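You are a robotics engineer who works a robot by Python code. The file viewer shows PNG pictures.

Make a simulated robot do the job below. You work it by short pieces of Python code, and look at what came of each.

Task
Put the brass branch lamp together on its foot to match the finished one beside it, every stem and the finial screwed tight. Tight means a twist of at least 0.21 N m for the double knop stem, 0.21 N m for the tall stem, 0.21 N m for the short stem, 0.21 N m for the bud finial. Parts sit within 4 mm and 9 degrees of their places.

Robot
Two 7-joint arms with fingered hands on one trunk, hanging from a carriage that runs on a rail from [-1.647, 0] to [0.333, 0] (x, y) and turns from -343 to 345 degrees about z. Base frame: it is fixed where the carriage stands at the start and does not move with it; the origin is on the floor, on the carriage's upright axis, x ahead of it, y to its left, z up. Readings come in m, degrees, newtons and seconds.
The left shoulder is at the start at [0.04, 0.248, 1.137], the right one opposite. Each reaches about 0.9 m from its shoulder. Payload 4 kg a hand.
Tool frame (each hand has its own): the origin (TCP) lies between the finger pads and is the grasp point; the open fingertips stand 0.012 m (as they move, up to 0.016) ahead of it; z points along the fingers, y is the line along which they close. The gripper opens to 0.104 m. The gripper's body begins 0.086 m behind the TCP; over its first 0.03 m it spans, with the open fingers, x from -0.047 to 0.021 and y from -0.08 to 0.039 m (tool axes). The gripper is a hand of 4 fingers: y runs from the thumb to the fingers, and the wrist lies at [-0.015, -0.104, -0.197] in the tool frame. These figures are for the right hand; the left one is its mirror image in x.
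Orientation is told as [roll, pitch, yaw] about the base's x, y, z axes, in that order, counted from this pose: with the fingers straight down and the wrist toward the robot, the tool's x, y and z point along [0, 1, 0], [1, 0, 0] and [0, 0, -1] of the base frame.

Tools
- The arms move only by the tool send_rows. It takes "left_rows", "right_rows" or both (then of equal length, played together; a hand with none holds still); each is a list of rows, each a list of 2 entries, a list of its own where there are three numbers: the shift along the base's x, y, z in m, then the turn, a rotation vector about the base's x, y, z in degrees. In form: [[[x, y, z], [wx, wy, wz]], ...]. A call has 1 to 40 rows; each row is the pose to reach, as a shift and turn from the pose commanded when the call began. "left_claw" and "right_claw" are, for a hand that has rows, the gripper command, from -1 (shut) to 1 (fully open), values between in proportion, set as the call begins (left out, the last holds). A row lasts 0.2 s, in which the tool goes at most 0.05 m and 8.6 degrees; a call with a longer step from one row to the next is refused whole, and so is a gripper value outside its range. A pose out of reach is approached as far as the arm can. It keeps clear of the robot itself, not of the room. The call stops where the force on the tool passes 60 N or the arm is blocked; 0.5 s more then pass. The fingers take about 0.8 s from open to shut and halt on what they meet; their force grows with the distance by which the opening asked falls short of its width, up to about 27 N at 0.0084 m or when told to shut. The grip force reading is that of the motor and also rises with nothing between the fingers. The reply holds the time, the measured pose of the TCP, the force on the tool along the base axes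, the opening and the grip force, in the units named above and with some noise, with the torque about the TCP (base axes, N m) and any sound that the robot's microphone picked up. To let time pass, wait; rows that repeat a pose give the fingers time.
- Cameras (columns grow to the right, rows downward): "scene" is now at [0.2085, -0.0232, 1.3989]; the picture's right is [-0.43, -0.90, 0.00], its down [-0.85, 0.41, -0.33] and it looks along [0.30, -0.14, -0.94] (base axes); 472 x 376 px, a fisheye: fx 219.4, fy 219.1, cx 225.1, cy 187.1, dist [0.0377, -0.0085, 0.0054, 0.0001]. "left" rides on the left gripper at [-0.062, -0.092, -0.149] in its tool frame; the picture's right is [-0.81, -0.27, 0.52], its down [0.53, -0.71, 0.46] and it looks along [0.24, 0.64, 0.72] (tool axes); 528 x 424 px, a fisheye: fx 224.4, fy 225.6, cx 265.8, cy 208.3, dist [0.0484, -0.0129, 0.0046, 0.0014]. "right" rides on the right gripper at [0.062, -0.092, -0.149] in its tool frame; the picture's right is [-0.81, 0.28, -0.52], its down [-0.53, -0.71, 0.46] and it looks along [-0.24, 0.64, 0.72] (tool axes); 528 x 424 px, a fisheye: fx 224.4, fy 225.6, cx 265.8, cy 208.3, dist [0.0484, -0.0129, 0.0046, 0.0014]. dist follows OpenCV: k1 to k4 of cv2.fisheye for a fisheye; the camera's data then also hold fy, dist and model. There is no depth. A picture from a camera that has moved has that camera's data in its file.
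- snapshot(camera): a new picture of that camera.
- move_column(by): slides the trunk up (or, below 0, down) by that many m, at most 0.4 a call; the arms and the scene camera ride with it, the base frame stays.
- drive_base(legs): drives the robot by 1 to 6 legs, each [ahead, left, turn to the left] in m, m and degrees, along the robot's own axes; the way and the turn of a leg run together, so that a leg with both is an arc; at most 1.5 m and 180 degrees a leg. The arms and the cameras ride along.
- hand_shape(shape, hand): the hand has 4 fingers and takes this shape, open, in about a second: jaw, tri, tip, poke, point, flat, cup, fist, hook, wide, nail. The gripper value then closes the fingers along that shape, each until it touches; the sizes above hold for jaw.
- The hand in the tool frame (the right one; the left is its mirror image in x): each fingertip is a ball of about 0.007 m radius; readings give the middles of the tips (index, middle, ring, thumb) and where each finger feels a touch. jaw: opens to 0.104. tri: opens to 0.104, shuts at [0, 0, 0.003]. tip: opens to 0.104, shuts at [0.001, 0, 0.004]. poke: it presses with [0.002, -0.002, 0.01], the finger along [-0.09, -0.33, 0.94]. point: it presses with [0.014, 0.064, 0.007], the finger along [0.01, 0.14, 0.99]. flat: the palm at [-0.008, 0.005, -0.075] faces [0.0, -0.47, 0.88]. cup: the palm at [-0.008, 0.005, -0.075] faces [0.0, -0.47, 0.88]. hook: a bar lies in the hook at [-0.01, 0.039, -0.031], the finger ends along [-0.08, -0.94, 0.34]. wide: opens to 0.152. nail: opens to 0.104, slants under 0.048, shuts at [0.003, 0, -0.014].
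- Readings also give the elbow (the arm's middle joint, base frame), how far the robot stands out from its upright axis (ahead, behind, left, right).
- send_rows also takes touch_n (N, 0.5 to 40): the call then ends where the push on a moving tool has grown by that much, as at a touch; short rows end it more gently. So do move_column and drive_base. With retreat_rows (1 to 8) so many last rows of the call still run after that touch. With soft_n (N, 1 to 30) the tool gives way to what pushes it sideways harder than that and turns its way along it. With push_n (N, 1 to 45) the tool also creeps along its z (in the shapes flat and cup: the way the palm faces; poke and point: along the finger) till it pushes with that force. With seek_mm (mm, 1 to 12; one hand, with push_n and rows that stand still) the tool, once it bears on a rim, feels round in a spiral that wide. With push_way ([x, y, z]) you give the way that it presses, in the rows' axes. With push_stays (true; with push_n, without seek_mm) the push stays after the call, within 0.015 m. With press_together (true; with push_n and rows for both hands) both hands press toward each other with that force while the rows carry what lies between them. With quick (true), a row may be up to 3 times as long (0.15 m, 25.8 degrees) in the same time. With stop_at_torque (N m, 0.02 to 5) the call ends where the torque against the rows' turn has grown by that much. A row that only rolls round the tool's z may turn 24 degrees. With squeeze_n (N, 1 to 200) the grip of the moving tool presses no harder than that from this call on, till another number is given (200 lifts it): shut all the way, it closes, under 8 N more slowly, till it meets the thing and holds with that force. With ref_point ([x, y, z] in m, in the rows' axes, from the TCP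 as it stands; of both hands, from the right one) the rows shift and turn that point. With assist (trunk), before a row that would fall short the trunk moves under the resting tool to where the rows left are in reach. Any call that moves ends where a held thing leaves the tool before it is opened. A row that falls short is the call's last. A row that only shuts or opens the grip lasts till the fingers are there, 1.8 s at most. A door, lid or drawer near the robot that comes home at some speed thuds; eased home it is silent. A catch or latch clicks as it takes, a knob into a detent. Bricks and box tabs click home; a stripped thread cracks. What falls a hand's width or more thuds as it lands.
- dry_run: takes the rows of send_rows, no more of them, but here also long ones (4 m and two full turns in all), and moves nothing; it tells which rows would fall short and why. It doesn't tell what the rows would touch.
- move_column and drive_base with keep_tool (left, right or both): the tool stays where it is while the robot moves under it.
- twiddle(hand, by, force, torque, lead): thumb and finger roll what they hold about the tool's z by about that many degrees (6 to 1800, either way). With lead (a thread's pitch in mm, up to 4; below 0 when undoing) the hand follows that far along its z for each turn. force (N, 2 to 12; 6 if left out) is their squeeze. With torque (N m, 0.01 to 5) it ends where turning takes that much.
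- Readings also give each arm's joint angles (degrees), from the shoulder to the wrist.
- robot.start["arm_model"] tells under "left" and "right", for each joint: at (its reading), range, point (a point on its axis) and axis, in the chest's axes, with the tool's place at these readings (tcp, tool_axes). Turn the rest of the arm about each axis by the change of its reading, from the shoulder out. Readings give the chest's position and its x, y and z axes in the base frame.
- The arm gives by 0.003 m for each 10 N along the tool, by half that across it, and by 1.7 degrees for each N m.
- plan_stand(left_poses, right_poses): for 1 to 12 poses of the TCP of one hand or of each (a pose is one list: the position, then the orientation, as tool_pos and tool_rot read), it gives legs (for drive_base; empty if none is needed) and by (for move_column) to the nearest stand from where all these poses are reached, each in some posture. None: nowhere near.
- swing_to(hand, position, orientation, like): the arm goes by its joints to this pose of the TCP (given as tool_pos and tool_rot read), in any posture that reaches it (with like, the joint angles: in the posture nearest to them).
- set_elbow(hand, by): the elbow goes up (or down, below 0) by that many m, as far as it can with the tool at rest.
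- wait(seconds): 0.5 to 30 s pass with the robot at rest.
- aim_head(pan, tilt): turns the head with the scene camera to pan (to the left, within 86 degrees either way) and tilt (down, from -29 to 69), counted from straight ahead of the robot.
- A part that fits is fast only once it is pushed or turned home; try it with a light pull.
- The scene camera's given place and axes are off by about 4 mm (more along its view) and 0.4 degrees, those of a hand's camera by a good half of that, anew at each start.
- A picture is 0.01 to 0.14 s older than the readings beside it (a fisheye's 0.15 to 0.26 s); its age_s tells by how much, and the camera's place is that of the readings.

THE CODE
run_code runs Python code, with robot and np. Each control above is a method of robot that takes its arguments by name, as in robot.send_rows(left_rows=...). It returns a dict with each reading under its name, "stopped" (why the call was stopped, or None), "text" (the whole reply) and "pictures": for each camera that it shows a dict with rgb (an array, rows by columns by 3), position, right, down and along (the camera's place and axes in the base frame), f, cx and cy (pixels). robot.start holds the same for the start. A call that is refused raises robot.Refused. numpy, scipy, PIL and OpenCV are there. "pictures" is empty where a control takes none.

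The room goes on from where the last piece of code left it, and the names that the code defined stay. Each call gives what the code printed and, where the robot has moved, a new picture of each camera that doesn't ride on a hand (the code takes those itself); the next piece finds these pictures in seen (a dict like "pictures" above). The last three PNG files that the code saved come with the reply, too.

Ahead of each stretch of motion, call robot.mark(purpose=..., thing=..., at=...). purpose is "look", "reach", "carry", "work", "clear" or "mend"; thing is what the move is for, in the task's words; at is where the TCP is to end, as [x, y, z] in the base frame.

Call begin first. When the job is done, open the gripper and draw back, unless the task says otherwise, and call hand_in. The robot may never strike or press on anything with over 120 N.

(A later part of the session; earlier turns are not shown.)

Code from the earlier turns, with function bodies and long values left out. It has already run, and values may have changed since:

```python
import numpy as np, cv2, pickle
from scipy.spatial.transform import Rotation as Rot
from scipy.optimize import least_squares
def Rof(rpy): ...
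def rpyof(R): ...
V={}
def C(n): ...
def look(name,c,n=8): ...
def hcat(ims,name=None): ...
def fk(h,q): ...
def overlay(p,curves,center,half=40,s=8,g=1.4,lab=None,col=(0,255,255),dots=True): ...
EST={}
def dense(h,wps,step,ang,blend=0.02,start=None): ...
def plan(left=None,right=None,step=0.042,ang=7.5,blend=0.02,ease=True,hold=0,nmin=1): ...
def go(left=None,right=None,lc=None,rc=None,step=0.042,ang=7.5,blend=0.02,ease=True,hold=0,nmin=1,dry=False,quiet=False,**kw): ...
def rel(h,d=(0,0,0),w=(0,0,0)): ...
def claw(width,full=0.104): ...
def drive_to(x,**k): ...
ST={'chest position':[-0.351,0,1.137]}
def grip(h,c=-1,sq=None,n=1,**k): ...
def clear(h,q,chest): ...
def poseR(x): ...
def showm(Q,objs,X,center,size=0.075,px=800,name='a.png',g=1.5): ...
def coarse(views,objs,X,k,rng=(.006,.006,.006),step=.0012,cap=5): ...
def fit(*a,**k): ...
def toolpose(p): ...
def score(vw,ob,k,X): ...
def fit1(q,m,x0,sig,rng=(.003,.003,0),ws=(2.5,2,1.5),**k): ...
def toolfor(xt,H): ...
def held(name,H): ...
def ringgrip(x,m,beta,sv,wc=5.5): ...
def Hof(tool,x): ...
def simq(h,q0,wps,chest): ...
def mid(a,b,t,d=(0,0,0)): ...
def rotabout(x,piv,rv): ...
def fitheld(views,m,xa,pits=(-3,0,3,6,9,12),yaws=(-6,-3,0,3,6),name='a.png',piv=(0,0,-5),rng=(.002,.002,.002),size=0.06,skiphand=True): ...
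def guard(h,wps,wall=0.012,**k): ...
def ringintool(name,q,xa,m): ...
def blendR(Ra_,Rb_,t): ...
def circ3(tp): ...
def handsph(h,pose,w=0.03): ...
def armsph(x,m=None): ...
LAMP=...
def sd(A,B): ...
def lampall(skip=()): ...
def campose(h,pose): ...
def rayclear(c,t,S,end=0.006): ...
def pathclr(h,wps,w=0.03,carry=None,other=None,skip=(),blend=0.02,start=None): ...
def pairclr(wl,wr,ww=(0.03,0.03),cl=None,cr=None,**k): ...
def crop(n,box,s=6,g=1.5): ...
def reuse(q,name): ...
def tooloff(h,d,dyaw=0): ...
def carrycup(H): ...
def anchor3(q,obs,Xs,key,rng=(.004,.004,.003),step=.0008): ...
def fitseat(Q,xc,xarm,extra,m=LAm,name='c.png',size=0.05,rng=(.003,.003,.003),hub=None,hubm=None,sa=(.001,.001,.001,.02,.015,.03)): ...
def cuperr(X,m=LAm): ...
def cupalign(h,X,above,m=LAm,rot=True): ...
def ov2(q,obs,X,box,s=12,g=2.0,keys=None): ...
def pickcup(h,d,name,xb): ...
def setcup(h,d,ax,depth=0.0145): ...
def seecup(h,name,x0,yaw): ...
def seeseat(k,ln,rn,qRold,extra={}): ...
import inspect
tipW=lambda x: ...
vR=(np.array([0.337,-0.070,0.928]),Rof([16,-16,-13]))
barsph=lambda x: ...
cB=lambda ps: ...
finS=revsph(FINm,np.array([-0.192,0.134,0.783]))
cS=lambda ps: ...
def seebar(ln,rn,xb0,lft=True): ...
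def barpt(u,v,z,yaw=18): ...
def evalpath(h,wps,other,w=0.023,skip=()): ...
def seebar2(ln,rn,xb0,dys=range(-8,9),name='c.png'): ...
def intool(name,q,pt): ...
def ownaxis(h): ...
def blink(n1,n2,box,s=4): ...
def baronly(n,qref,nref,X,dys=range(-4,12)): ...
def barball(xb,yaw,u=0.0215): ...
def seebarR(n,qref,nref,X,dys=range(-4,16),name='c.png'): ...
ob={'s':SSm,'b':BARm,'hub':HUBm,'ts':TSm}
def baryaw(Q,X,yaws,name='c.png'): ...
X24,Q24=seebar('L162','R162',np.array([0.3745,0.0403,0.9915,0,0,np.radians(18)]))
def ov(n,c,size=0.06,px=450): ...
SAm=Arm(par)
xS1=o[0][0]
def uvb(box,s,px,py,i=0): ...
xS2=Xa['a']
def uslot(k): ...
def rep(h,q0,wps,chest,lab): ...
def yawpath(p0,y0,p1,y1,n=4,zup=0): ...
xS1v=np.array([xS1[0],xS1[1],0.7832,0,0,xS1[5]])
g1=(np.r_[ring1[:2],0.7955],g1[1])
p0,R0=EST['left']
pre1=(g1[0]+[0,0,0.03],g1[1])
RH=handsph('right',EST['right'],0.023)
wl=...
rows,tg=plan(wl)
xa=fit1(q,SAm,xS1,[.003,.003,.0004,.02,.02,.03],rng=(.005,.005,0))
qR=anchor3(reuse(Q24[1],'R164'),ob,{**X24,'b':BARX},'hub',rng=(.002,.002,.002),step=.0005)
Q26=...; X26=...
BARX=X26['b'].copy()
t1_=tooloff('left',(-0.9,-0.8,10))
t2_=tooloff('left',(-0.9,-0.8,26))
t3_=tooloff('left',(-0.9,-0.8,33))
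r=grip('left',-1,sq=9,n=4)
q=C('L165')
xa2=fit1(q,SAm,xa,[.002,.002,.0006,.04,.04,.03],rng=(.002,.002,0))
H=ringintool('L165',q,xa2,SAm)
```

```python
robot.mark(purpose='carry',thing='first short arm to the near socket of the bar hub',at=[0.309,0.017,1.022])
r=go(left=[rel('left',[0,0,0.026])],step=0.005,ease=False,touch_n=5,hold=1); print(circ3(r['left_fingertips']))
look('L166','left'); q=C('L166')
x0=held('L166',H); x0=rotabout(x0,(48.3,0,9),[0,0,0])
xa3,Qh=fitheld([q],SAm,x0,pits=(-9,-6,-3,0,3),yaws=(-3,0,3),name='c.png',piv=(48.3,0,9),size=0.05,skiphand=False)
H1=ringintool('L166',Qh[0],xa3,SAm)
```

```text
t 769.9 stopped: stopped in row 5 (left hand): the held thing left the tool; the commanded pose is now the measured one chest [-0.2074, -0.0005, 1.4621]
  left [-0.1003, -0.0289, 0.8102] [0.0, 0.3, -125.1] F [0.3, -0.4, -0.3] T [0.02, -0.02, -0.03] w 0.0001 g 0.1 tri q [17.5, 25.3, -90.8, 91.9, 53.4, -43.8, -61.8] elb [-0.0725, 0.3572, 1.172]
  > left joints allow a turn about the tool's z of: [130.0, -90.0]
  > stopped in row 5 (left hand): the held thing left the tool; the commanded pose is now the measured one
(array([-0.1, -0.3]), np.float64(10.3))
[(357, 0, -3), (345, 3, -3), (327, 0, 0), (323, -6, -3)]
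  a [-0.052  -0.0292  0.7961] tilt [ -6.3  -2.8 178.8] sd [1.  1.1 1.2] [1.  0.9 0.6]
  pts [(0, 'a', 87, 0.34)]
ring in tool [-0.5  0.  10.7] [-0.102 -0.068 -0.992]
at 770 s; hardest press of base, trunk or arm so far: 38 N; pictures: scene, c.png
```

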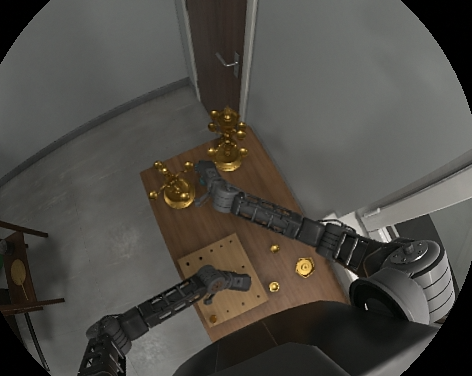

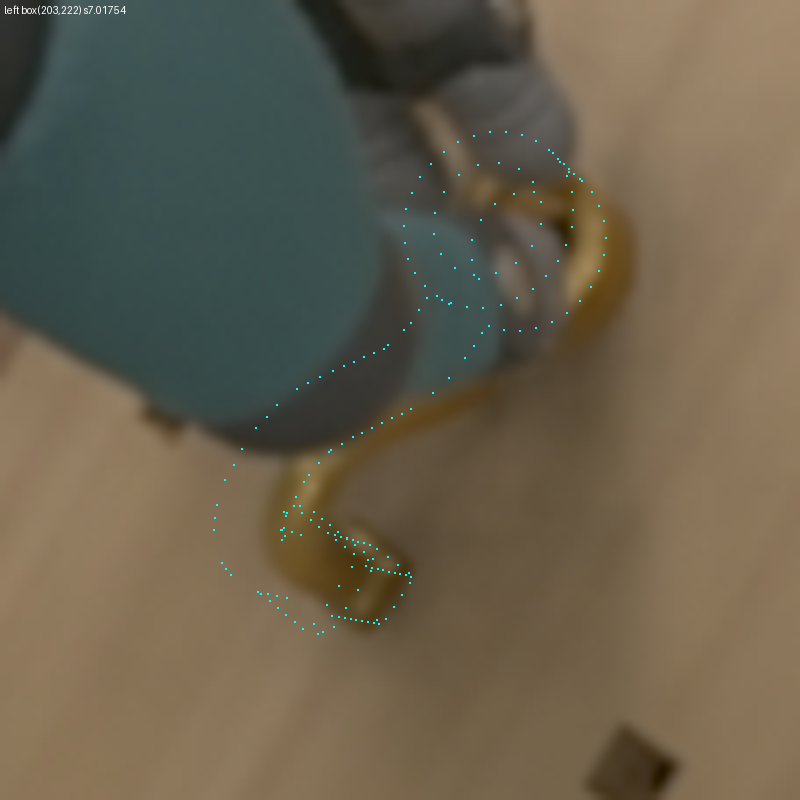

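```python
print(np.round(SAm.pl*1e3,1))
# centre of mass of the arm
P=[];M=[]
for a,b in zip(SAm.pl[:-1],SAm.pl[1:]): P.append((a+b)/2*1e3); M.append(np.pi*3.9**2*np.linalg.norm(b-a)*1e3)
P+=[np.array([0,0,-8.8]),np.array([0,0,1.9]),np.array([48.3,0,6.5])]; M+=[7.7**2*17.6,11.2*12*3.8,np.pi*(10.9**2-7**2)*11.4]
print('com',np.average(P,0,M),'mass g',sum(M)*8.5e-3)
def rodgrip(x,tilt=50,c=(22.3,15.3),sv=1,deep=0.5):
    R=poseR(x); t=np.radians(tilt); z=-np.sin(t)*R[:,0]-np.cos(t)*R[:,2]; y=sv*R[:,1]; Rt=np.stack([np.cross(y,z),y,z],1)
    return x[:3]+R@np.array([c[0],0,c[1]])/1e3-(0.0033-deep/1e3)*z,Rt
cl_=np.vstack([np.linspace(a,b,20) for a,b in zip(SAm.pl[:-1],SAm.pl[1:])])[:,[0,2]]*1e3
for tilt,c in((50,(22.3,15.3)),(45,(21,16.5)),(40,(20,17.3)),(35,(18.5,18.5))):
    t=np.radians(tilt); e=np.array([np.cos(t),-np.sin(t)]); n=np.array([np.sin(t),np.cos(t)]); s=(cl_-c)@e; h=(cl_-c)@n; m=np.argmax(s>-14); 
    print(tilt,c,'rod height over the grip line at -8.8,0,8.8:',np.round(np.interp([-8.8,0,8.8],s[m:],h[m:]),1),'low ball w',round(c[1]-8.8*np.sin(t),1))
chest=np.array(ST['chest position'])
for tilt,c in((50,(22.3,15.3)),(42,(20.5,17))):
    g=rodgrip(xS1v,tilt,c); print(np.round(g[0],4),np.round(rpyof(g[1])))
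    preg=(g[0]-g[1][:,2]*0.035,g[1]); S=handsph('left',g,0.025); print('finial',round(sd(S,finS),3),'zmin',np.round(np.sort(S[:,2]-S[:,3])[:8],3))
    q1=rep('left',ST['left_joint angles'],[mid(EST['left'],preg,0.5,(0,0,0.02)),preg,g],chest,'pick')
    Hh=Hof(g,xS1v); xt=uslot(2); xt[2]+=0.0176+0.008; t1=toolfor(xt,Hh); print(np.round(t1[0],4),np.round(rpyof(t1[1])),campose('left',t1)[0])
    q2=rep('left',q1,[(g[0]+[0,0,0.06],g[1]),mid(g,t1,0.5,(0,0.05,0.05)),t1],chest,'place'); ts_=toolfor(uslot(2),Hh); print('lamp',sd(handsph('left',ts_,0.025),lampall()),'right',sd(handsph('left',ts_,0.025),RH))
```

```text
[[ 0.   0.   3.8]
 [ 0.   0.  13. ]
 [ 1.8  0.  17.8]
 [ 6.2  0.  21.4]
 [12.5  0.  22.6]
 [17.5  0.  21.1]
 [21.1  0.  17. ]
 [27.   0.   8.5]
 [32.   0.   6. ]
 [37.4  0.   6. ]]
com [23.7204  0.      6.9741] mass g 58.189846265036856
50 (22.3, 15.3) rod height over the grip line at -8.8,0,8.8: [-24.5  -0.   -0.5] low ball w 8.6
45 (21, 16.5) rod height over the grip line at -8.8,0,8.8: [-23.8   0.4  -1.2] low ball w 10.3
40 (20, 17.3) rod height over the grip line at -8.8,0,8.8: [-23.2   0.6  -1.6] low ball w 11.6
35 (18.5, 18.5) rod height over the grip line at -8.8,0,8.8: [-22.7   1.   -1.9] low ball w 13.5
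[-0.076  -0.0305  0.8003] [ 50.   0. -91.]
finial 0.047 zmin [0.785 0.789 0.791 0.794 0.794 0.797 0.797 0.801]
pick left m14 j6min 0 err 0.000 [-46.  -4. -23.  81. -54.  19. -44.] [-0.38  0.21  1.22] ymin 0.21 [ 0.405 -0.026  0.552]
[0.3323 0.0248 1.0546] [ 50.  -0. -70.] [0.1564 0.0597 1.1029]
place left m15 j6min 0 err 0.000 [ 10.  16. -43. 105.  -5. -46. -34.] [-0.09  0.32  1.15] ymin 0.21 [0.469 0.233 0.283]
lamp 0.01665202562874014 right 0.01921501399153051
[-0.0739 -0.0306  0.8023] [ 42.   0. -91.]
finial 0.05 zmin [0.787 0.793 0.793 0.798 0.799 0.799 0.8   0.805]
pick left m22 j6min 0 err 0.000 [-41.   8. -36.  87. -53.   2. -27.] [-0.36  0.27  1.2 ] ymin 0.27 [ 0.405 -0.006  0.532]
[0.3343 0.0255 1.0566] [ 42.  -0. -70.] [0.1661 0.0632 1.1258]
place left m22 j6min 0 err 0.000 [ 16.  19. -45. 105.   6. -52. -32.] [-0.06  0.33  1.17] ymin 0.27 [0.476 0.261 0.283]
lamp 0.01690890099546124 right 0.03692153586418831
at 770 s; hardest press of base, trunk or arm so far: 38 N; pictures: none, as the robot has not moved
```

```python
src=inspect.getsource(clear).replace("st=boxd(P,[-0.215,-0.09,0],[-0.175,0.15,0.905])-r","st=boxd(P,[-0.208,0.118,0],[-0.176,0.15,0.858])-r").replace("[0.56,0.19,0.83]","[0.56,0.19,0.81]")
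exec(src)
def tiltgrip(x,m,beta,sv,frac,ztcp):
    g=ringgrip(x,m,beta,sv); yaw=np.degrees(x[5])+sv*beta; R0_=Rof([0,0,yaw]); R=blendR(R0_,g[1],frac); ring=x[:3]+poseR(x)@[m.par['uc']/1e3,0,.0085]
    p=ring-R@[0.0005,0.0005,0.0035]; return (np.r_[p[:2],ztcp],R)
xS2u=xS2+[0,0,0.003,0,0,0]
qL0=np.array(ST['left_joint angles']); qR0=np.array(ST['right_joint angles'])
g=rodgrip(xS1v,50); preg=(g[0]-g[1][:,2]*0.035,g[1])
for cx in(-0.34,-0.40,-0.46,-0.52):
    ch=np.array([cx,0,1.462]); s0=(EST['left'][0]+[0,0,0.04],EST['left'][1])
    q0=simq('left',qL0,[s0],ch)[0]
    rep('left',q0,[mid(s0,preg,0.5,(0,0,0.01)),preg,g],ch,'%.2f pick1'%cx)
    for b in(65,):
        g2=tiltgrip(xS2u,SAm,b,1,0.4,0.774); pR=fk('right',qR0)[0]+ch
        rep('right',qR0,[mid((pR,vR[1]),g2,0.6,(0,0,0.03)),(g2[0]+[0,0,0.03],g2[1]),g2],ch,'%.2f pick2'%cx)
print(g2[0],rpyof(g2[1]))
```

```text
-0.34 pick1 left m30 j6min 0 err 0.000 [-24.   8. -38.  80. -32.   3. -43.] [-0.41  0.27  1.16] ymin 0.27 [0.405 0.032 0.552]
-0.34 pick2 right m37 j6min 43 err 0.000 [ -5.  28. -26.  77. -12. -46.  87.] [-0.3  -0.39  1.17] ymin -0.4 [0.017 0.105 0.283]
-0.40 pick1 left m32 j6min 0 err 0.000 [-14.   9. -43.  76. -18.  -0. -49.] [-0.42  0.28  1.14] ymin 0.28 [0.405 0.032 0.552]
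-0.40 pick2 right m37 j6min 43 err 0.000 [  5.  24. -27.  66.  -9. -44.  83.] [-0.31 -0.37  1.16] ymin -0.38 [0.019 0.105 0.283]
-0.46 pick1 left m32 j6min 1 err 0.000 [ -4.  10. -47.  71.  -4.  -2. -55.] [-0.42  0.28  1.14] ymin 0.28 [0.405 0.032 0.552]
-0.46 pick2 right m37 j6min 40 err 0.000 [ 17.  19. -28.  50.  -8. -40.  79.] [-0.3  -0.34  1.17] ymin -0.36 [0.02  0.105 0.283]
-0.52 pick1 left m28 j6min 0 err 0.000 [  6.   9. -52.  62.  11.  -1. -62.] [-0.42  0.27  1.14] ymin 0.25 [0.405 0.032 0.552]
-0.52 pick2 right m13 j6min 26 err 0.000 [ 37.   9. -30.  16.  -9. -27.  78.] [-0.27 -0.29  1.22] ymin -0.34 [0.02  0.105 0.283]
[ 0.0798 -0.3455  0.774 ] [  6.8614   3.8461 -43.8905]
at 770 s; hardest press of base, trunk or arm so far: 38 N; pictures: none, as the robot has not moved
```

```python
def rodgrip(x,tilt=50,c=(22.3,15.3),sv=1,deep=0.5,spin=0):
    R=poseR(x); t=np.radians(tilt); z=-np.sin(t)*R[:,0]-np.cos(t)*R[:,2]; y=sv*R[:,1]; Rt=np.stack([np.cross(y,z),y,z],1)@Rot.from_rotvec([spin,0,0],degrees=True).as_matrix()
    return x[:3]+R@np.array([c[0],0,c[1]])/1e3-(0.0033-deep/1e3)*Rt[:,2],Rt
ch=np.array([-0.46,0,1.462]); q0=simq('left',qL0,[s0],ch)[0]
for sp in(-20,-12,12,20):
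    g=rodgrip(xS1v,47,(21.3,16.3),spin=sp); preg=(g[0]-g[1][:,2]*0.035,g[1]); S=handsph('left',g,0.022)
    print(sp,np.round(rpyof(g[1])),'finial',round(sd(S,finS),3),'zmin',np.round(np.sort(S[:,2]-S[:,3])[:4],3))
    q1=rep('left',q0,[mid(s0,preg,0.5,(0,0,0.01)),preg,g],ch,'   pick1')
    Hh=Hof(g,xS1v); xt=uslot(2); xt[2]+=0.0176+0.008; t1=toolfor(xt,Hh)
    ch2=np.array([-0.17,0,1.462]); gg=(g[0]+ch2-ch,g[1])
    rep('left',q1,[(gg[0]+[0,0,0.06],g[1]),mid(gg,t1,0.7,(0,0.05,0.05)),t1],ch2,'   place')
```

```text
-20 [  49.  -13. -105.] finial -0.018 zmin [0.788 0.79  0.792 0.796]
   pick1 left m-2 j6min 17 err 0.000 [  -1.   10.  -39.   62.  117.  -30. -174.] [-0.4   0.29  1.14] ymin 0.29 [ 0.468 -0.004  0.543]
   place left m-2 j6min 0 err 0.000 [  55.   44.  -99.  109.  150.   27. -139.] [0.07 0.45 1.31] ymin 0.29 [0.542 0.299 0.321]
-12 [ 48.  -8. -99.] finial 0.009 zmin [0.788 0.79  0.794 0.795]
   pick1 left m36 j6min 0 err 0.000 [ 19.  22. -82.  68.  52.  12. -76.] [-0.32  0.34  1.17] ymin 0.3 [0.444 0.011 0.545]
   place left m30 j6min 0 err 0.000 [ -4.  11. -28. 111.  18. -39. -67.] [-0.13  0.29  1.14] ymin 0.29 [0.515 0.24  0.307]
12 [ 48.   8. -82.] finial 0.088 zmin [0.783 0.787 0.791 0.791]
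   pick1 left m29 j6min 18 err 0.000 [ -4.   6. -49.  72. -41. -19. -18.] [-0.42  0.26  1.14] ymin 0.26 [0.361 0.074 0.538]
   place left m29 j6min 18 err 0.000 [ 10.  12. -46. 108. -16. -64. -28.] [-0.06  0.29  1.15] ymin 0.26 [0.426 0.264 0.254]
20 [ 49.  13. -76.] finial 0.113 zmin [0.782 0.785 0.788 0.788]
   pick1 left m30 j6min 34 err 0.000 [  4.   8. -64.  70. -45. -35.  -0.] [-0.38  0.26  1.14] ymin 0.26 [0.331 0.093 0.532]
   place left m30 j6min 34 err 0.000 [ 16.  11. -53. 104. -19. -74. -21.] [-0.02  0.28  1.16] ymin 0.26 [0.395 0.279 0.233]
at 770 s; hardest press of base, trunk or arm so far: 38 N; pictures: none, as the robot has not moved
```

```python
g=rodgrip(xS1v,47,(21.0,16.7),spin=10); preg=(g[0]-g[1][:,2]*0.035,g[1]); print(g[0],rpyof(g[1]))
for w in(0.004,0.022):
    S=handsph('left',g,w); i=np.argsort(S[:,2]-S[:,3])[:4]; print(w,i,np.round((S[:,2]-S[:,3])[i],4))
    A=armsph(xS1v,SAm)[-1:]; print(' ring',sd(S,A))
gL=g; pregL=preg
ch=np.array([-0.46,0,1.462]); q0=simq('left',qL0,[s0],ch)[0]
q1=rep('left',q0,[mid(s0,preg,0.5,(0,0,0.01)),preg,g],ch,'pick1')
# right: ring grip on the table, then far socket
for b in(60,70):
    g2=tiltgrip(xS2u,SAm,b,1,0.4,0.774); pR=fk('right',qR0)[0]+ch
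    q2=rep('right',qR0,[mid((pR,vR[1]),g2,0.6,(0,0,0.03)),(g2[0]+[0,0,0.03],g2[1]),g2],ch,'pick2')
    H2=Hof(ringgrip(np.zeros(6),SAm,b,1,wc=7),np.zeros(6)); xt=uslot(0); xt[2]+=0.0176+0.008; t2=toolfor(xt,H2); print(np.round(t2[0],3),np.round(rpyof(t2[1])))
    c,a=campose('right',t2); print('ray past stem',round(rayclear(c,uslot(0)[:3],LAMP['ss']),4))
    for cx in(-0.19,-0.15):
        ch2=np.array([cx,0,1.462]); gg=(g2[0]+ch2-ch,g2[1])
        rep('right',q2,[(gg[0]+[0,0.02,0.1],gg[1]),(np.array([0.30,-0.12,1.08]),Rof([0,0,10])),(t2[0]+[0,-0.04,0.02],t2[1]),t2],ch2,'   place %.2f'%cx)
```

```text
[-0.0746 -0.031   0.8018] [ 47.4372   6.8014 -83.179 ]
0.004 [0 1 2 3] [0.7852 0.7895 0.7938 0.7938]
 ring 0.005441137279277891
0.022 [0 1 2 3] [0.7841 0.7884 0.7927 0.7927]
 ring 0.011535947352924292
pick1 left m29 j6min 15 err 0.000 [ -5.   6. -47.  72. -36. -15. -25.] [-0.43  0.26  1.14] ymin 0.26 [0.369 0.068 0.539]
pick2 right m37 j6min 43 err 0.000 [ 17.  17. -26.  49. -10. -43.  82.] [-0.3  -0.33  1.17] ymin -0.35 [0.028 0.106 0.276]
[0.44  0.063 1.048] [ 0.  0. 80.]
ray past stem 0.0016
   place -0.19 right m19 j6min 43 err 0.000 [ 56.  -3. -50.  39.  68. -62. -57.] [ 0.13 -0.21  1.3 ] ymin -0.41 [0.155 0.375 0.135]
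   place -0.15 right m20 j6min 43 err 0.000 [ 50.   4. -53.  57.  65. -63. -47.] [ 0.15 -0.25  1.27] ymin -0.42 [0.125 0.373 0.121]
pick2 right m37 j6min 36 err 0.000 [ 17.  21. -30.  51.  -5. -37.  76.] [-0.31 -0.35  1.17] ymin -0.37 [0.012 0.103 0.289]
[0.44  0.063 1.048] [ 0.  0. 90.]
ray past stem 0.0048
   place -0.19 right m14 j6min 36 err 0.000 [ 62.  -9. -50.  23.  77. -66. -75.] [ 0.14 -0.18  1.33] ymin -0.42 [0.158 0.375 0.136]
   place -0.15 right m20 j6min 36 err 0.000 [ 54.   2. -55.  50.  73. -67. -60.] [ 0.16 -0.23  1.28] ymin -0.43 [0.138 0.375 0.121]
at 770 s; hardest press of base, trunk or arm so far: 38 N; pictures: none, as the robot has not moved
```

```python
robot.mark(purpose='mend',thing='new grip on the first short arm, which slipped back into the rack',at=[float(v) for v in gL[0]])
r=go(left=[rel('left',[0,0,0.035])],lc=claw(0.024),quiet=True)
r=drive_to(-0.46,keep_tool='left')
```

```text
t 776.5 stopped: None chest [-0.4616, -0.0002, 1.462]
  left [-0.1014, -0.0278, 0.846] [0.0, 0.3, -125.0] F [-0.5, -0.3, 0.7] T [-0.01, 0.01, 0.0] w 0.0221 g 0.0 tri q [35.3, 13.3, -76.5, 63.8, 81.8, -59.9, -89.2] elb [-0.2265, 0.2928, 1.2049]
  right [0.0855, -0.0704, 0.9291] [15.9, -16.0, -12.9] F [0.4, -0.1, -0.2] T [-0.01, -0.03, 0.0] w 0.024 g 0.0 tri q [8.4, 14.8, -41.7, 86.3, -28.0, -43.5, 77.3] elb [-0.3533, -0.3114, 1.1503]
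at 776 s; hardest press of base, trunk or arm so far: 38 N; pictures: scene
```

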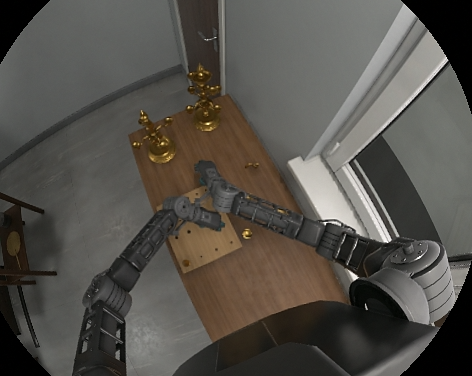

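```python
g2=tiltgrip(xS2u,SAm,64,1,0.4,0.774); pre2=(g2[0]-g2[1][:,2]*0.035,g2[1]); print(rpyof(g2[1]))
wr=[(np.array([0.09,-0.16,0.92]),blendR(EST['right'][1],g2[1],0.3)),(pre2[0]+[0,0.04,0.04],blendR(EST['right'][1],g2[1],0.85)),pre2]
wl=[mid(EST['left'],pregL,0.5,(0,0,0.005)),pregL]
pairclr(wl,wr,(0.022,0.034)); guard('right',wr+[g2]); rep('left',ST['left_joint angles'],wl+[gL],np.array(ST['chest position']),'pick1')
PP,RR,c=dense('left',wl,0.042,7.5,0.02); print(min(sd(handsph('left',(PP[i],RR[i].as_matrix()),0.022),np.vstack([finS,armsph(xS1v,SAm)])) for i in range(0,len(PP),3)))
go(left=wl,right=wr,dry=True)
```

```text
[  6.7936   3.965  -44.8857]
10 rows; hand-hand [ 20  53  89 117 136 157 181 204 224 232]
right clr [0.02  0.105 0.281] q [ 17.  19. -28.  50.  -8. -41.  80.] elb [-0.302 -0.338  1.172] margin j2 38 min|j6| 41
pick1 left m28 j6min 14 err 0.000 [ -6.   5. -45.  72. -34. -15. -29.] [-0.43  0.26  1.14] ymin 0.26 [0.369 0.068 0.539]
0.015404860915203395
10 rows: every row is in reach
left fingertips at the last pose, as now bent (base frame): [[-0.1, -0.055, 0.813], [-0.089, -0.055, 0.826], [-0.123, -0.039, 0.881], [-0.099, -0.017, 0.825]]
right fingertips at the last pose, as now bent (base frame): [[0.096, -0.356, 0.803], [0.085, -0.367, 0.801], [0.053, -0.369, 0.86], [0.063, -0.335, 0.806]]
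at 776 s; hardest press of base, trunk or arm so far: 38 N; pictures: scene
```

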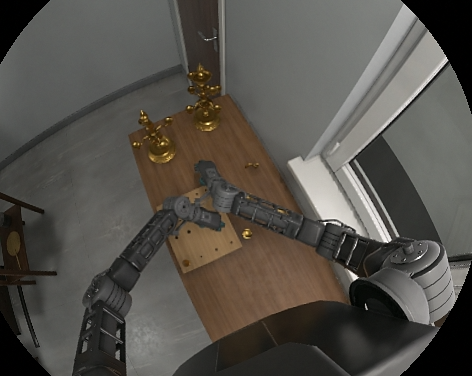

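```python
robot.mark(purpose='reach',thing='both short arms',at=[float(v) for v in gL[0]])
r=go(left=wl,right=wr,rc=claw(0.036),hold=2)
look('L167','left'); look('R167','right')
q=C('L167'); xa,Qh=fitheld([q],SAm,xS1,pits=(0,),yaws=(-4,0,4),name='b.png',piv=(0,0,0),rng=(.004,.004,0),size=0.05,skiphand=True)
xa=fit1(q,SAm,np.r_[xa[:2],0.7832,xa[3:]],[.003,.003,.0002,.05,.01,.05],rng=(.003,.003,0),skiphand=True)
q=C('R167'); xb_=fit1(q,SAm,xS2u,[.004,.004,.0003,.02,.02,.03],rng=(.006,.006,0),skiphand=True); H2=ringintool('R167',q,xb_,SAm)
hcat([showm([C('L167')],{'a':SAm},{'a':xa},xa[:3]+poseR(xa)@[0.025,0,0.01],size=0.05,px=750,name=None),showm([q],{'a':SAm},{'a':xb_},xb_[:3]+poseR(xb_)@[0.025,0,0.0],size=0.05,px=750,name=None)],'c.png')
```

```text
t 779.1 stopped: None chest [-0.4619, -0.0002, 1.4622]
  left [-0.0994, -0.0376, 0.8241] [47.3, 6.8, -83.0] F [0.7, -0.2, -0.5] T [0.0, 0.0, -0.02] w 0.0221 g 0.1 tri q [-9.4, 7.8, -47.2, 80.4, -34.7, -19.5, -27.4] elb [-0.4503, 0.2701, 1.1386]
  right [0.0771, -0.3497, 0.8079] [7.0, 3.9, -44.9] F [0.4, 0.1, 0.5] T [-0.03, -0.01, 0.05] w 0.0354 g 0.0 tri q [13.3, 21.7, -25.7, 61.1, -5.4, -46.8, 76.7] elb [-0.3253, -0.3569, 1.1732]
  > left_mean force: [-0.1, 0.04, -0.02]
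  > right_mean force: [-0.17, -0.16, -0.16]
  > left joints allow a turn about the tool's z of: [120.0, -10.0]
  > right joints allow a turn about the tool's z of: [60.0, -40.0]
[(491, 0, -4), (479, 0, 0), (417, 0, 4)]
  a [-0.0506 -0.036   0.7838] tilt [ -5.6  -2.6 174.4] sd [1.4 1.  1.1] [0.8 0.6 0.4]
  pts [(0, 'a', 125, 0.36)]
  a [-0.049  -0.0369  0.7832] tilt [ -5.8  -2.7 174.4] sd [0.7 0.3 0.2] [0.8 0.4 0.4]
  pts [(0, 'a', 137, 0.42)]
  a [ 0.0934 -0.2987  0.7769] tilt [  18.8   -6.1 -108.8] sd [0.1 0.2 0.3] [0.5 0.5 0.3]
  pts [(0, 'a', 170, 0.38)]
ring in tool [ 1.1  0.2 39.6] [-0.183  0.088 -0.979]
at 779 s; hardest press of base, trunk or arm so far: 38 N; pictures: scene, b.png, c.png
```

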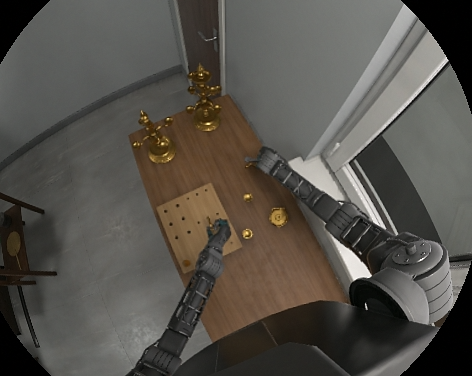

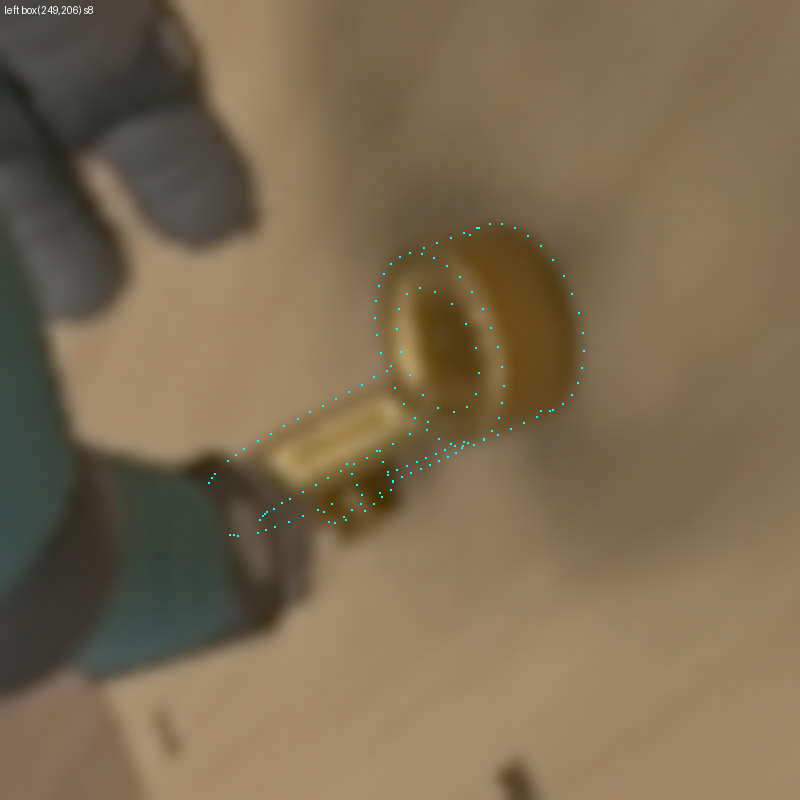

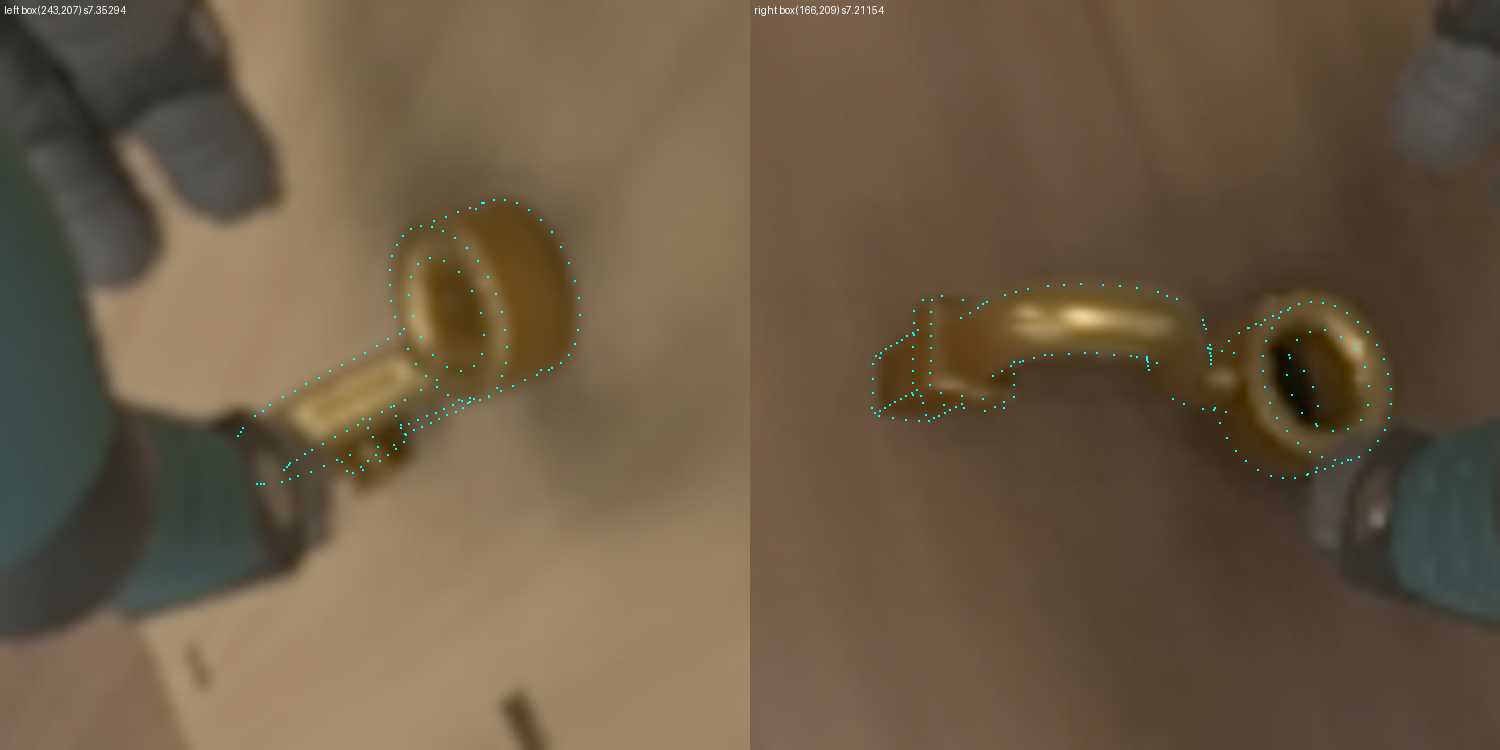

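```python
q=C('L167'); o=[]
for yw in(174,176,178,180,182):
    for ro in(-5,-2.5,0,2.5):
        x=np.array([-0.050,-0.034,0.7832,np.radians(ro),np.radians(-1),np.radians(yw)]); Xt=coarse([q],{'a':SAm},{'a':x},'a',rng=(.005,.004,0),step=.0007); o.append((round(score([q],{'a':SAm},'a',Xt)),yw,ro,Xt['a']))
o.sort(key=lambda t:-t[0]); print([(a,b,c,np.round(d[:2],4).tolist()) for a,b,c,d in o[:8]])
hcat([showm([q],{'a':SAm},{'a':t[3]},t[3][:3]+poseR(t[3])@[0.025,0,0.008],size=0.035,px=600,name=None) for t in o[:2]]+[crop('L167',(272,222,332,282),10)],'c.png')
```

```text
[(526, 178, 2.5, [-0.0515, -0.0324]), (509, 178, 0, [-0.0515, -0.0331]), (505, 180, 2.5, [-0.0515, -0.031]), (499, 176, 0, [-0.0515, -0.0338]), (499, 176, 2.5, [-0.0515, -0.0338]), (493, 176, -5, [-0.0522, -0.0345]), (485, 176, -2.5, [-0.0508, -0.0345]), (482, 178, -2.5, [-0.0508, -0.0331])]
at 779 s; hardest press of base, trunk or arm so far: 38 N; pictures: c.png
```

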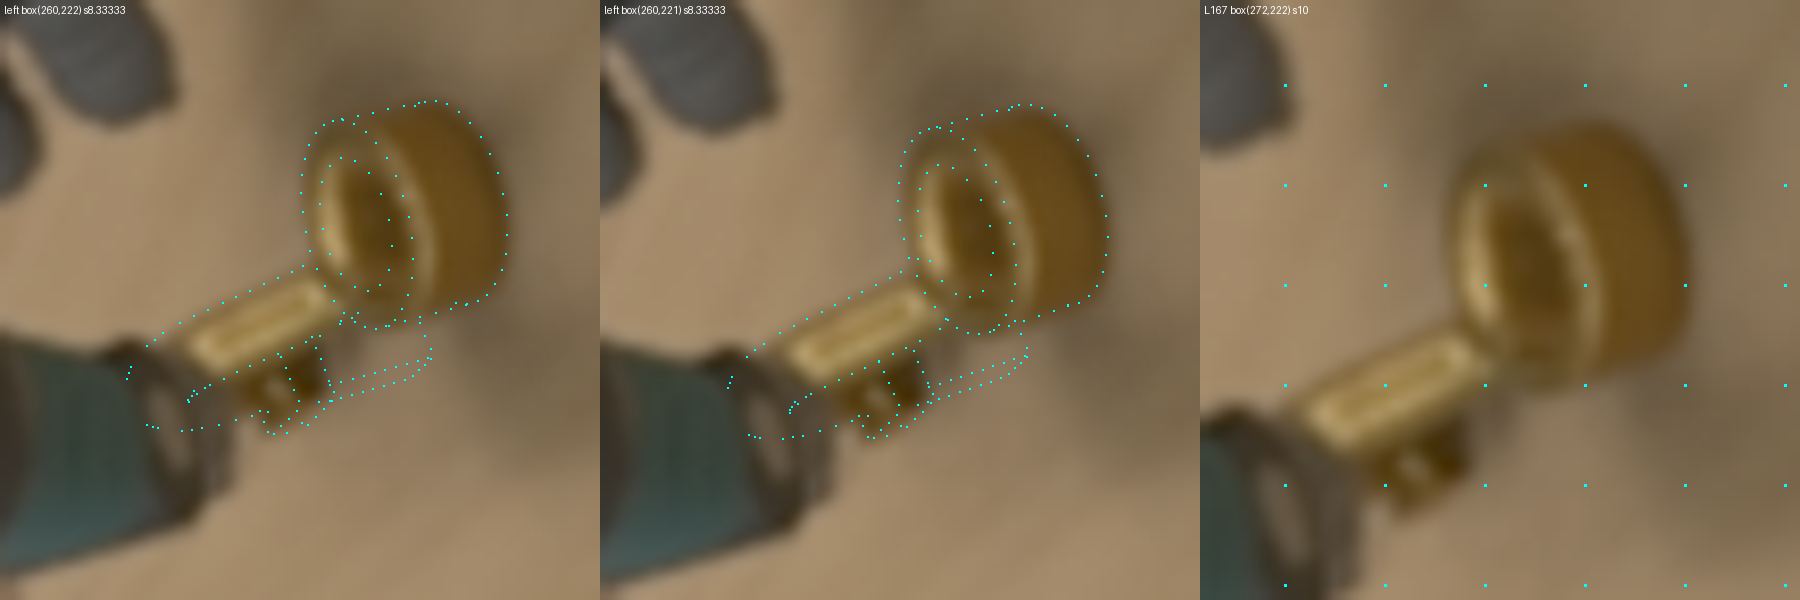

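```python
xa=np.array([-0.0515,-0.0327,0.7832,np.radians(1.5),np.radians(-1),np.radians(178)])
gl=rodgrip(xa,47,(21.0,16.7),spin=10); tp_,tR=toolpose(V['L167'])
tl=(EST['left'][0]+gl[0]-tp_,EST['left'][1]); print(tl[0], np.round(tR.T@(gl[0]-tp_)*1e3,1), np.round(Rot.from_matrix(tR.T@gl[1]).as_rotvec(degrees=True),1))
print(EST['right'][1][2])
tr=tooloff('right',(0.7,-0.3,29))
r=go(left=[(tl[0]-tl[1][:,2]*0.018,tl[1]),tl],right=[tooloff('right',(0.7,-0.3,12)),tr],step=0.008,blend=0.004,hold=2)
look('L168','left'); look('R168','right')
q=C('L168'); Xt=coarse([q],{'a':SAm},{'a':xa},'a',rng=(.004,.004,0),step=.0005); xa4=Xt['a']; print(xa4[:3])
tp_,tR=toolpose(V['L168']); print('rod centre in tool',np.round(tR.T@(xa4[:3]+poseR(xa4)@[0.0210,0,0.0168]-tp_)*1e3,1))
qr=C('R168'); xb2_=fit1(qr,SAm,xb_,[.003,.003,.0003,.02,.02,.03],rng=(.003,.003,0),skiphand=True); H2=ringintool('R168',qr,xb2_,SAm)
hcat([showm([q],{'a':SAm},{'a':xa4},xa4[:3]+poseR(xa4)@[0.025,0,0.01],size=0.045,px=750,name=None),showm([qr],{'a':SAm},{'a':xb2_},xb2_[:3]+poseR(xb2_)@[0.025,0,0.0],size=0.05,px=750,name=None)],'c.png')
```

```text
[-0.0749 -0.0326  0.8015] [-0.1  1.2 34.3] [-0.1  1.5  2. ]
[ 0.1193 -0.0688 -0.9905]
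t 780.9 stopped: None chest [-0.4619, -0.0002, 1.4623]
  left [-0.0748, -0.0338, 0.8026] [47.5, 6.5, -83.2] F [-2.0, 0.7, 4.5] T [-0.1, 0.07, -0.05] w 0.0221 g 0.1 tri q [-5.5, 5.4, -45.7, 72.4, -35.0, -15.0, -26.4] elb [-0.4294, 0.258, 1.1363]
  right [0.0793, -0.3443, 0.7796] [7.0, 3.9, -44.9] F [0.1, 1.3, 0.2] T [-0.02, 0.01, -0.02] w 0.0354 g 0.1 tri q [16.3, 18.4, -26.3, 51.7, -8.5, -41.4, 78.6] elb [-0.3063, -0.3381, 1.1693]
  > left_mean force: [-1.6, -0.9, 3.83]
  > left_touch: [[-0.0114, 0.0182, 0.012], -, -, -]
  > right_mean force: [0.17, 0.29, -0.16]
  > left joints allow a turn about the tool's z of: [110.0, -10.0]
  > right joints allow a turn about the tool's z of: [40.0, -40.0]
[-0.0495 -0.0307  0.7832]
rod centre in tool [ 0.2 -1.   6.6]
  a [ 0.0946 -0.2988  0.7769] tilt [  17.9   -6.7 -108.5] sd [0.1 0.2 0.3] [0.5 0.4 0.2]
  pts [(0, 'a', 180, 0.33)]
ring in tool [ 0.2  1.1 11.7] [-0.18   0.071 -0.981]
at 781 s; hardest press of base, trunk or arm so far: 38 N; pictures: scene, c.png
```

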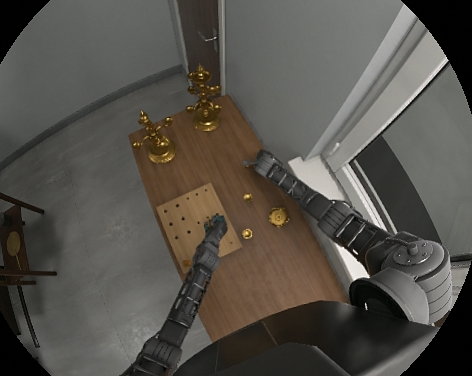

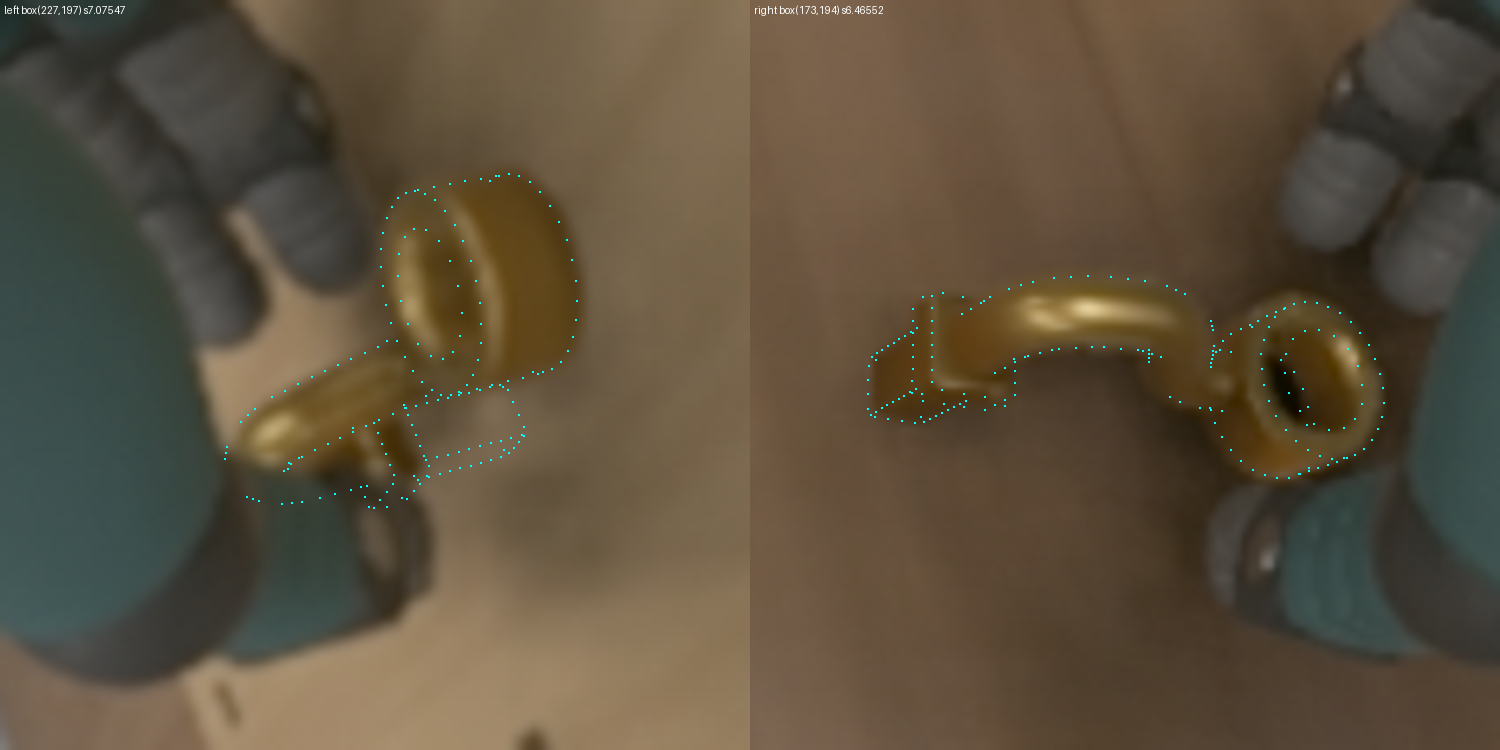

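```python
q=C('L168'); tp_,tR=toolpose(V['L168']); o=[]
for dz in(-0.002,-0.001,0,0.001,0.002):
  for pt in(-3,-1,1):
    x=xa.copy(); x[2]+=dz; x[4]=np.radians(pt); Xt=coarse([q],{'a':SAm},{'a':x},'a',rng=(.005,.003,0),step=.0005); x=Xt['a']
    o.append((round(score([q],{'a':SAm},'a',Xt)),dz,pt,x,np.round(tR.T@(x[:3]+poseR(x)@[0.0210,0,0.0168]-tp_)*1e3,1)))
o.sort(key=lambda t:-t[0])
for t in o[:6]: print(t[0],t[1],t[2],np.round(t[3][:3],4),t[4])
X_,Q_=fit([q],{'a':SAm},{'a':o[0][3]},{'a':[.002,.002,.002,.04,.03,.04]},ws=(2,1.5,1.2),vs=(1e-6,1e-4),skiphand=True); x=X_['a']; print(np.round(tR.T@(x[:3]+poseR(x)@[0.0210,0,0.0168]-tp_)*1e3,1))
print(ST['left_fingertips'])
im=showm([q],{'a':SAm},{'a':x},x[:3]+poseR(x)@[0.025,0,0.01],size=0.045,px=750,name=None)
tips=np.array(ST['left_fingertips'])@tR.T+tp_
hcat([im,overlay(q,[t+0.0005*np.eye(3) for t in tips],tp_,50,7.5)],'c.png')
```

```text
539 -0.002 -3 [-0.0465 -0.0322  0.7812] [-0.2  1.1 10. ]
538 -0.001 -3 [-0.0475 -0.0317  0.7822] [-0.1  0.3  8.7]
525 0 -3 [-0.049  -0.0307  0.7832] [-0.4 -0.9  7.1]
519 0.001 -1 [-0.051  -0.0302  0.7842] [-0.1 -1.8  5. ]
518 0.001 -3 [-0.0505 -0.0302  0.7842] [-0.7 -1.7  5.4]
515 0 -1 [-0.0495 -0.0307  0.7832] [ 0.2 -1.   6.6]
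  a [-0.0462 -0.0325  0.7819] tilt [  0.1  -3.7 177.4] sd [1.2 0.5 0.6] [0.7 0.4 0.4]
  pts [(0, 'a', 109, 0.31)]
[0.2 0.7 9.8]
[[-0.0081, 0.0171, 0.0042], [0.0077, 0.0188, 0.0037], [0.0251, -0.0074, -0.0544], [0.0006, -0.0201, 0.0031]]
at 781 s; hardest press of base, trunk or arm so far: 38 N; pictures: c.png
```

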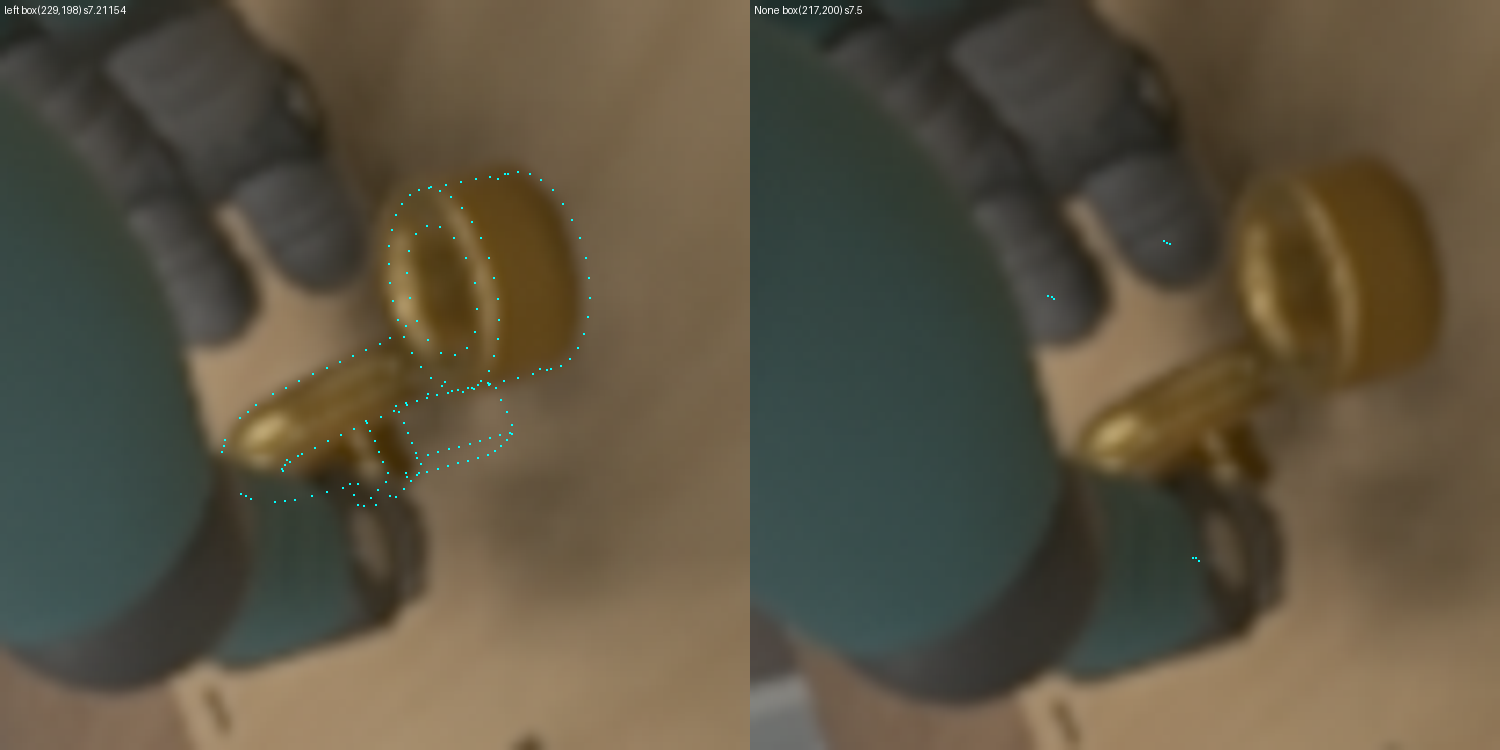

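```python
pm=np.array(ST['left_tool_pos']); Rm_=Rof(ST['left_tool_rot']); print('contact z',(pm+Rm_@ST['left_touch'][0])[2], EST['left'][0]-pm)
r=go(left=[tooloff('left',(2.8,-0.5,1.0))],hold=1)
r=grip('left',-1,sq=5,n=3)
```

```text
contact z 0.7841337991811496 [-0.0001  0.0012 -0.0011]
t 781.5 stopped: None chest [-0.4619, -0.0002, 1.4622]
  left [-0.0714, -0.0322, 0.8031] [47.3, 6.6, -83.1] F [-1.0, -0.2, 2.9] T [-0.02, 0.02, 0.02] w 0.0238 g 0.1 tri q [-5.0, 5.7, -45.9, 72.3, -34.4, -15.2, -26.4] elb [-0.4266, 0.2573, 1.1401]
  > left_touch: [[-0.013, 0.0188, 0.0114], -, -, -]
  > left joints allow a turn about the tool's z of: [110.0, -10.0]
t 783.3 stopped: None chest [-0.4619, -0.0002, 1.4622]
  left [-0.0711, -0.0317, 0.803] [47.4, 6.9, -83.1] F [-0.3, 0.1, -0.3] T [-0.03, -0.04, -0.01] w 0.0017 g 3.1 tri q [-5.0, 5.7, -45.9, 72.2, -34.4, -15.3, -26.4] elb [-0.4266, 0.2573, 1.1401]
  > left_mean force: [-0.04, -0.67, 1.49]
  > left_touch: [[-0.0088, 0.0029, 0.0003], [0.0098, 0.0032, 0.0058], -, [0.0003, -0.005, 0.0012]]
  > left joints allow a turn about the tool's z of: [110.0, -10.0]
  tips [[-0.0086, 0.0075, 0.0047], [0.0092, 0.0081, 0.0053], [0.0248, -0.0065, -0.0608], [0.0002, -0.0108, 0.0034]]
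at 783 s; hardest press of base, trunk or arm so far: 38 N; pictures: scene
```

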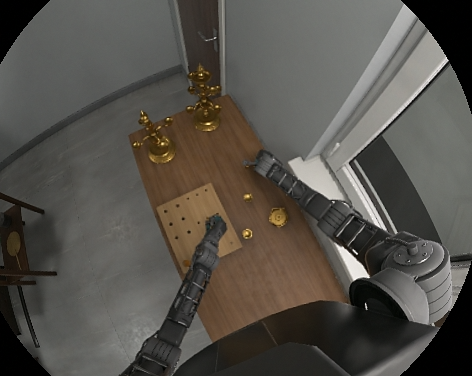

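```python
from scipy.interpolate import splprep, splev
tck,_=splprep(SAm.pl[:,[0,2]].T*1e3,s=0.3,k=3); cl_=np.array(splev(np.linspace(0,1,400),tck)).T
def rodz(c,tilt,xs=(-8.8,0,9.2)):
    t=np.radians(tilt); ex=np.array([-np.cos(t),np.sin(t)]); ez=np.array([-np.sin(t),-np.cos(t)]); s=(cl_-c)@ex; h=(cl_-c)@ez; m=np.argmax(s); return np.interp(xs,s[m:][::-1],h[m:][::-1])
s=least_squares(lambda c: rodz(c,46)-[-2.0,0.0,6.0],[20,19]); print('TCP in arm plane',np.round(s.x,1),np.round(s.fun,1))
for d in([-3,-3],[-4,-3],[-4,-2.5],[-5,-2.5],[-3.5,-2.5]):
    t=np.radians(46); c=s.x+d[0]*np.array([-np.cos(t),np.sin(t)])+d[1]*np.array([-np.sin(t),-np.cos(t)]); print(d,np.round(c-s.x,1),np.round(rodz(c,46),1),np.round(rodz(c,40),1))
```

```text
TCP in arm plane [11.3 22.6] [-1.5 -0.1  1.6]
[-3, -3] [ 4.2 -0.1] [-0.2  0.7 10.6] [ 0.8  0.6 11.2]
[-4, -3] [ 4.9 -0.8] [ 0.   0.2 10.6] [ 1.   0.2 11.1]
[-4, -2.5] [ 4.6 -1.1] [-0.5 -0.3 10.1] [ 0.5 -0.3 10.6]
[-5, -2.5] [ 5.3 -1.9] [-0.3 -0.6 10.1] [ 0.7 -0.6  9.3]
[-3.5, -2.5] [ 4.2 -0.8] [-0.6 -0.1 10.1] [ 0.4 -0.1 10.7]
at 783 s; hardest press of base, trunk or arm so far: 38 N; pictures: none, as the robot has not moved
```

```python
def rodz(c,tilt,xs=(-8.8,0,9.2)):
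    t=np.radians(tilt); ex=np.array([-np.cos(t),np.sin(t)]); ez=np.array([-np.sin(t),-np.cos(t)]); s=(cl_-c)@ex; h=(cl_-c)@ez; m=np.argmax(s)
    return np.interp(xs,s[m:][::-1],h[m:][::-1],left=99,right=99)
G=[(np.abs(rodz(np.array([u,w]),tl_)-[-1.5,0.2,6.0]).sum(),u,w,tl_) for u in np.arange(12,26,.5) for w in np.arange(14,26,.5) for tl_ in(44,47,50)]
G.sort(); print([tuple(np.round(g_,1)) for g_ in G[:6]])
for c,t in(((23.4,18.7),47),((22.5,19.7),47),((22,20),44),((21,21),40),((23,19.2),45)): print(c,t,np.round(rodz(np.array(c),t),1))
```

```text
[(np.float64(2.5), np.float64(18.5), np.float64(19.0), np.float64(50.0)), (np.float64(2.7), np.float64(17.5), np.float64(18.5), np.float64(50.0)), (np.float64(2.7), np.float64(19.0), np.float64(19.0), np.float64(50.0)), (np.float64(2.9), np.float64(18.5), np.float64(19.5), np.float64(47.0)), (np.float64(2.9), np.float64(18.0), np.float64(19.0), np.float64(50.0)), (np.float64(2.9), np.float64(19.5), np.float64(19.0), np.float64(50.0))]
(23.4, 18.7) 47 [4.2 2.8 4.5]
(22.5, 19.7) 47 [4.1 2.7 5.6]
(22, 20) 44 [4.4 2.5 5.3]
(21, 21) 40 [4.8 2.4 5.7]
(23, 19.2) 45 [4.5 2.8 4.6]
at 783 s; hardest press of base, trunk or arm so far: 38 N; pictures: none, as the robot has not moved
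```

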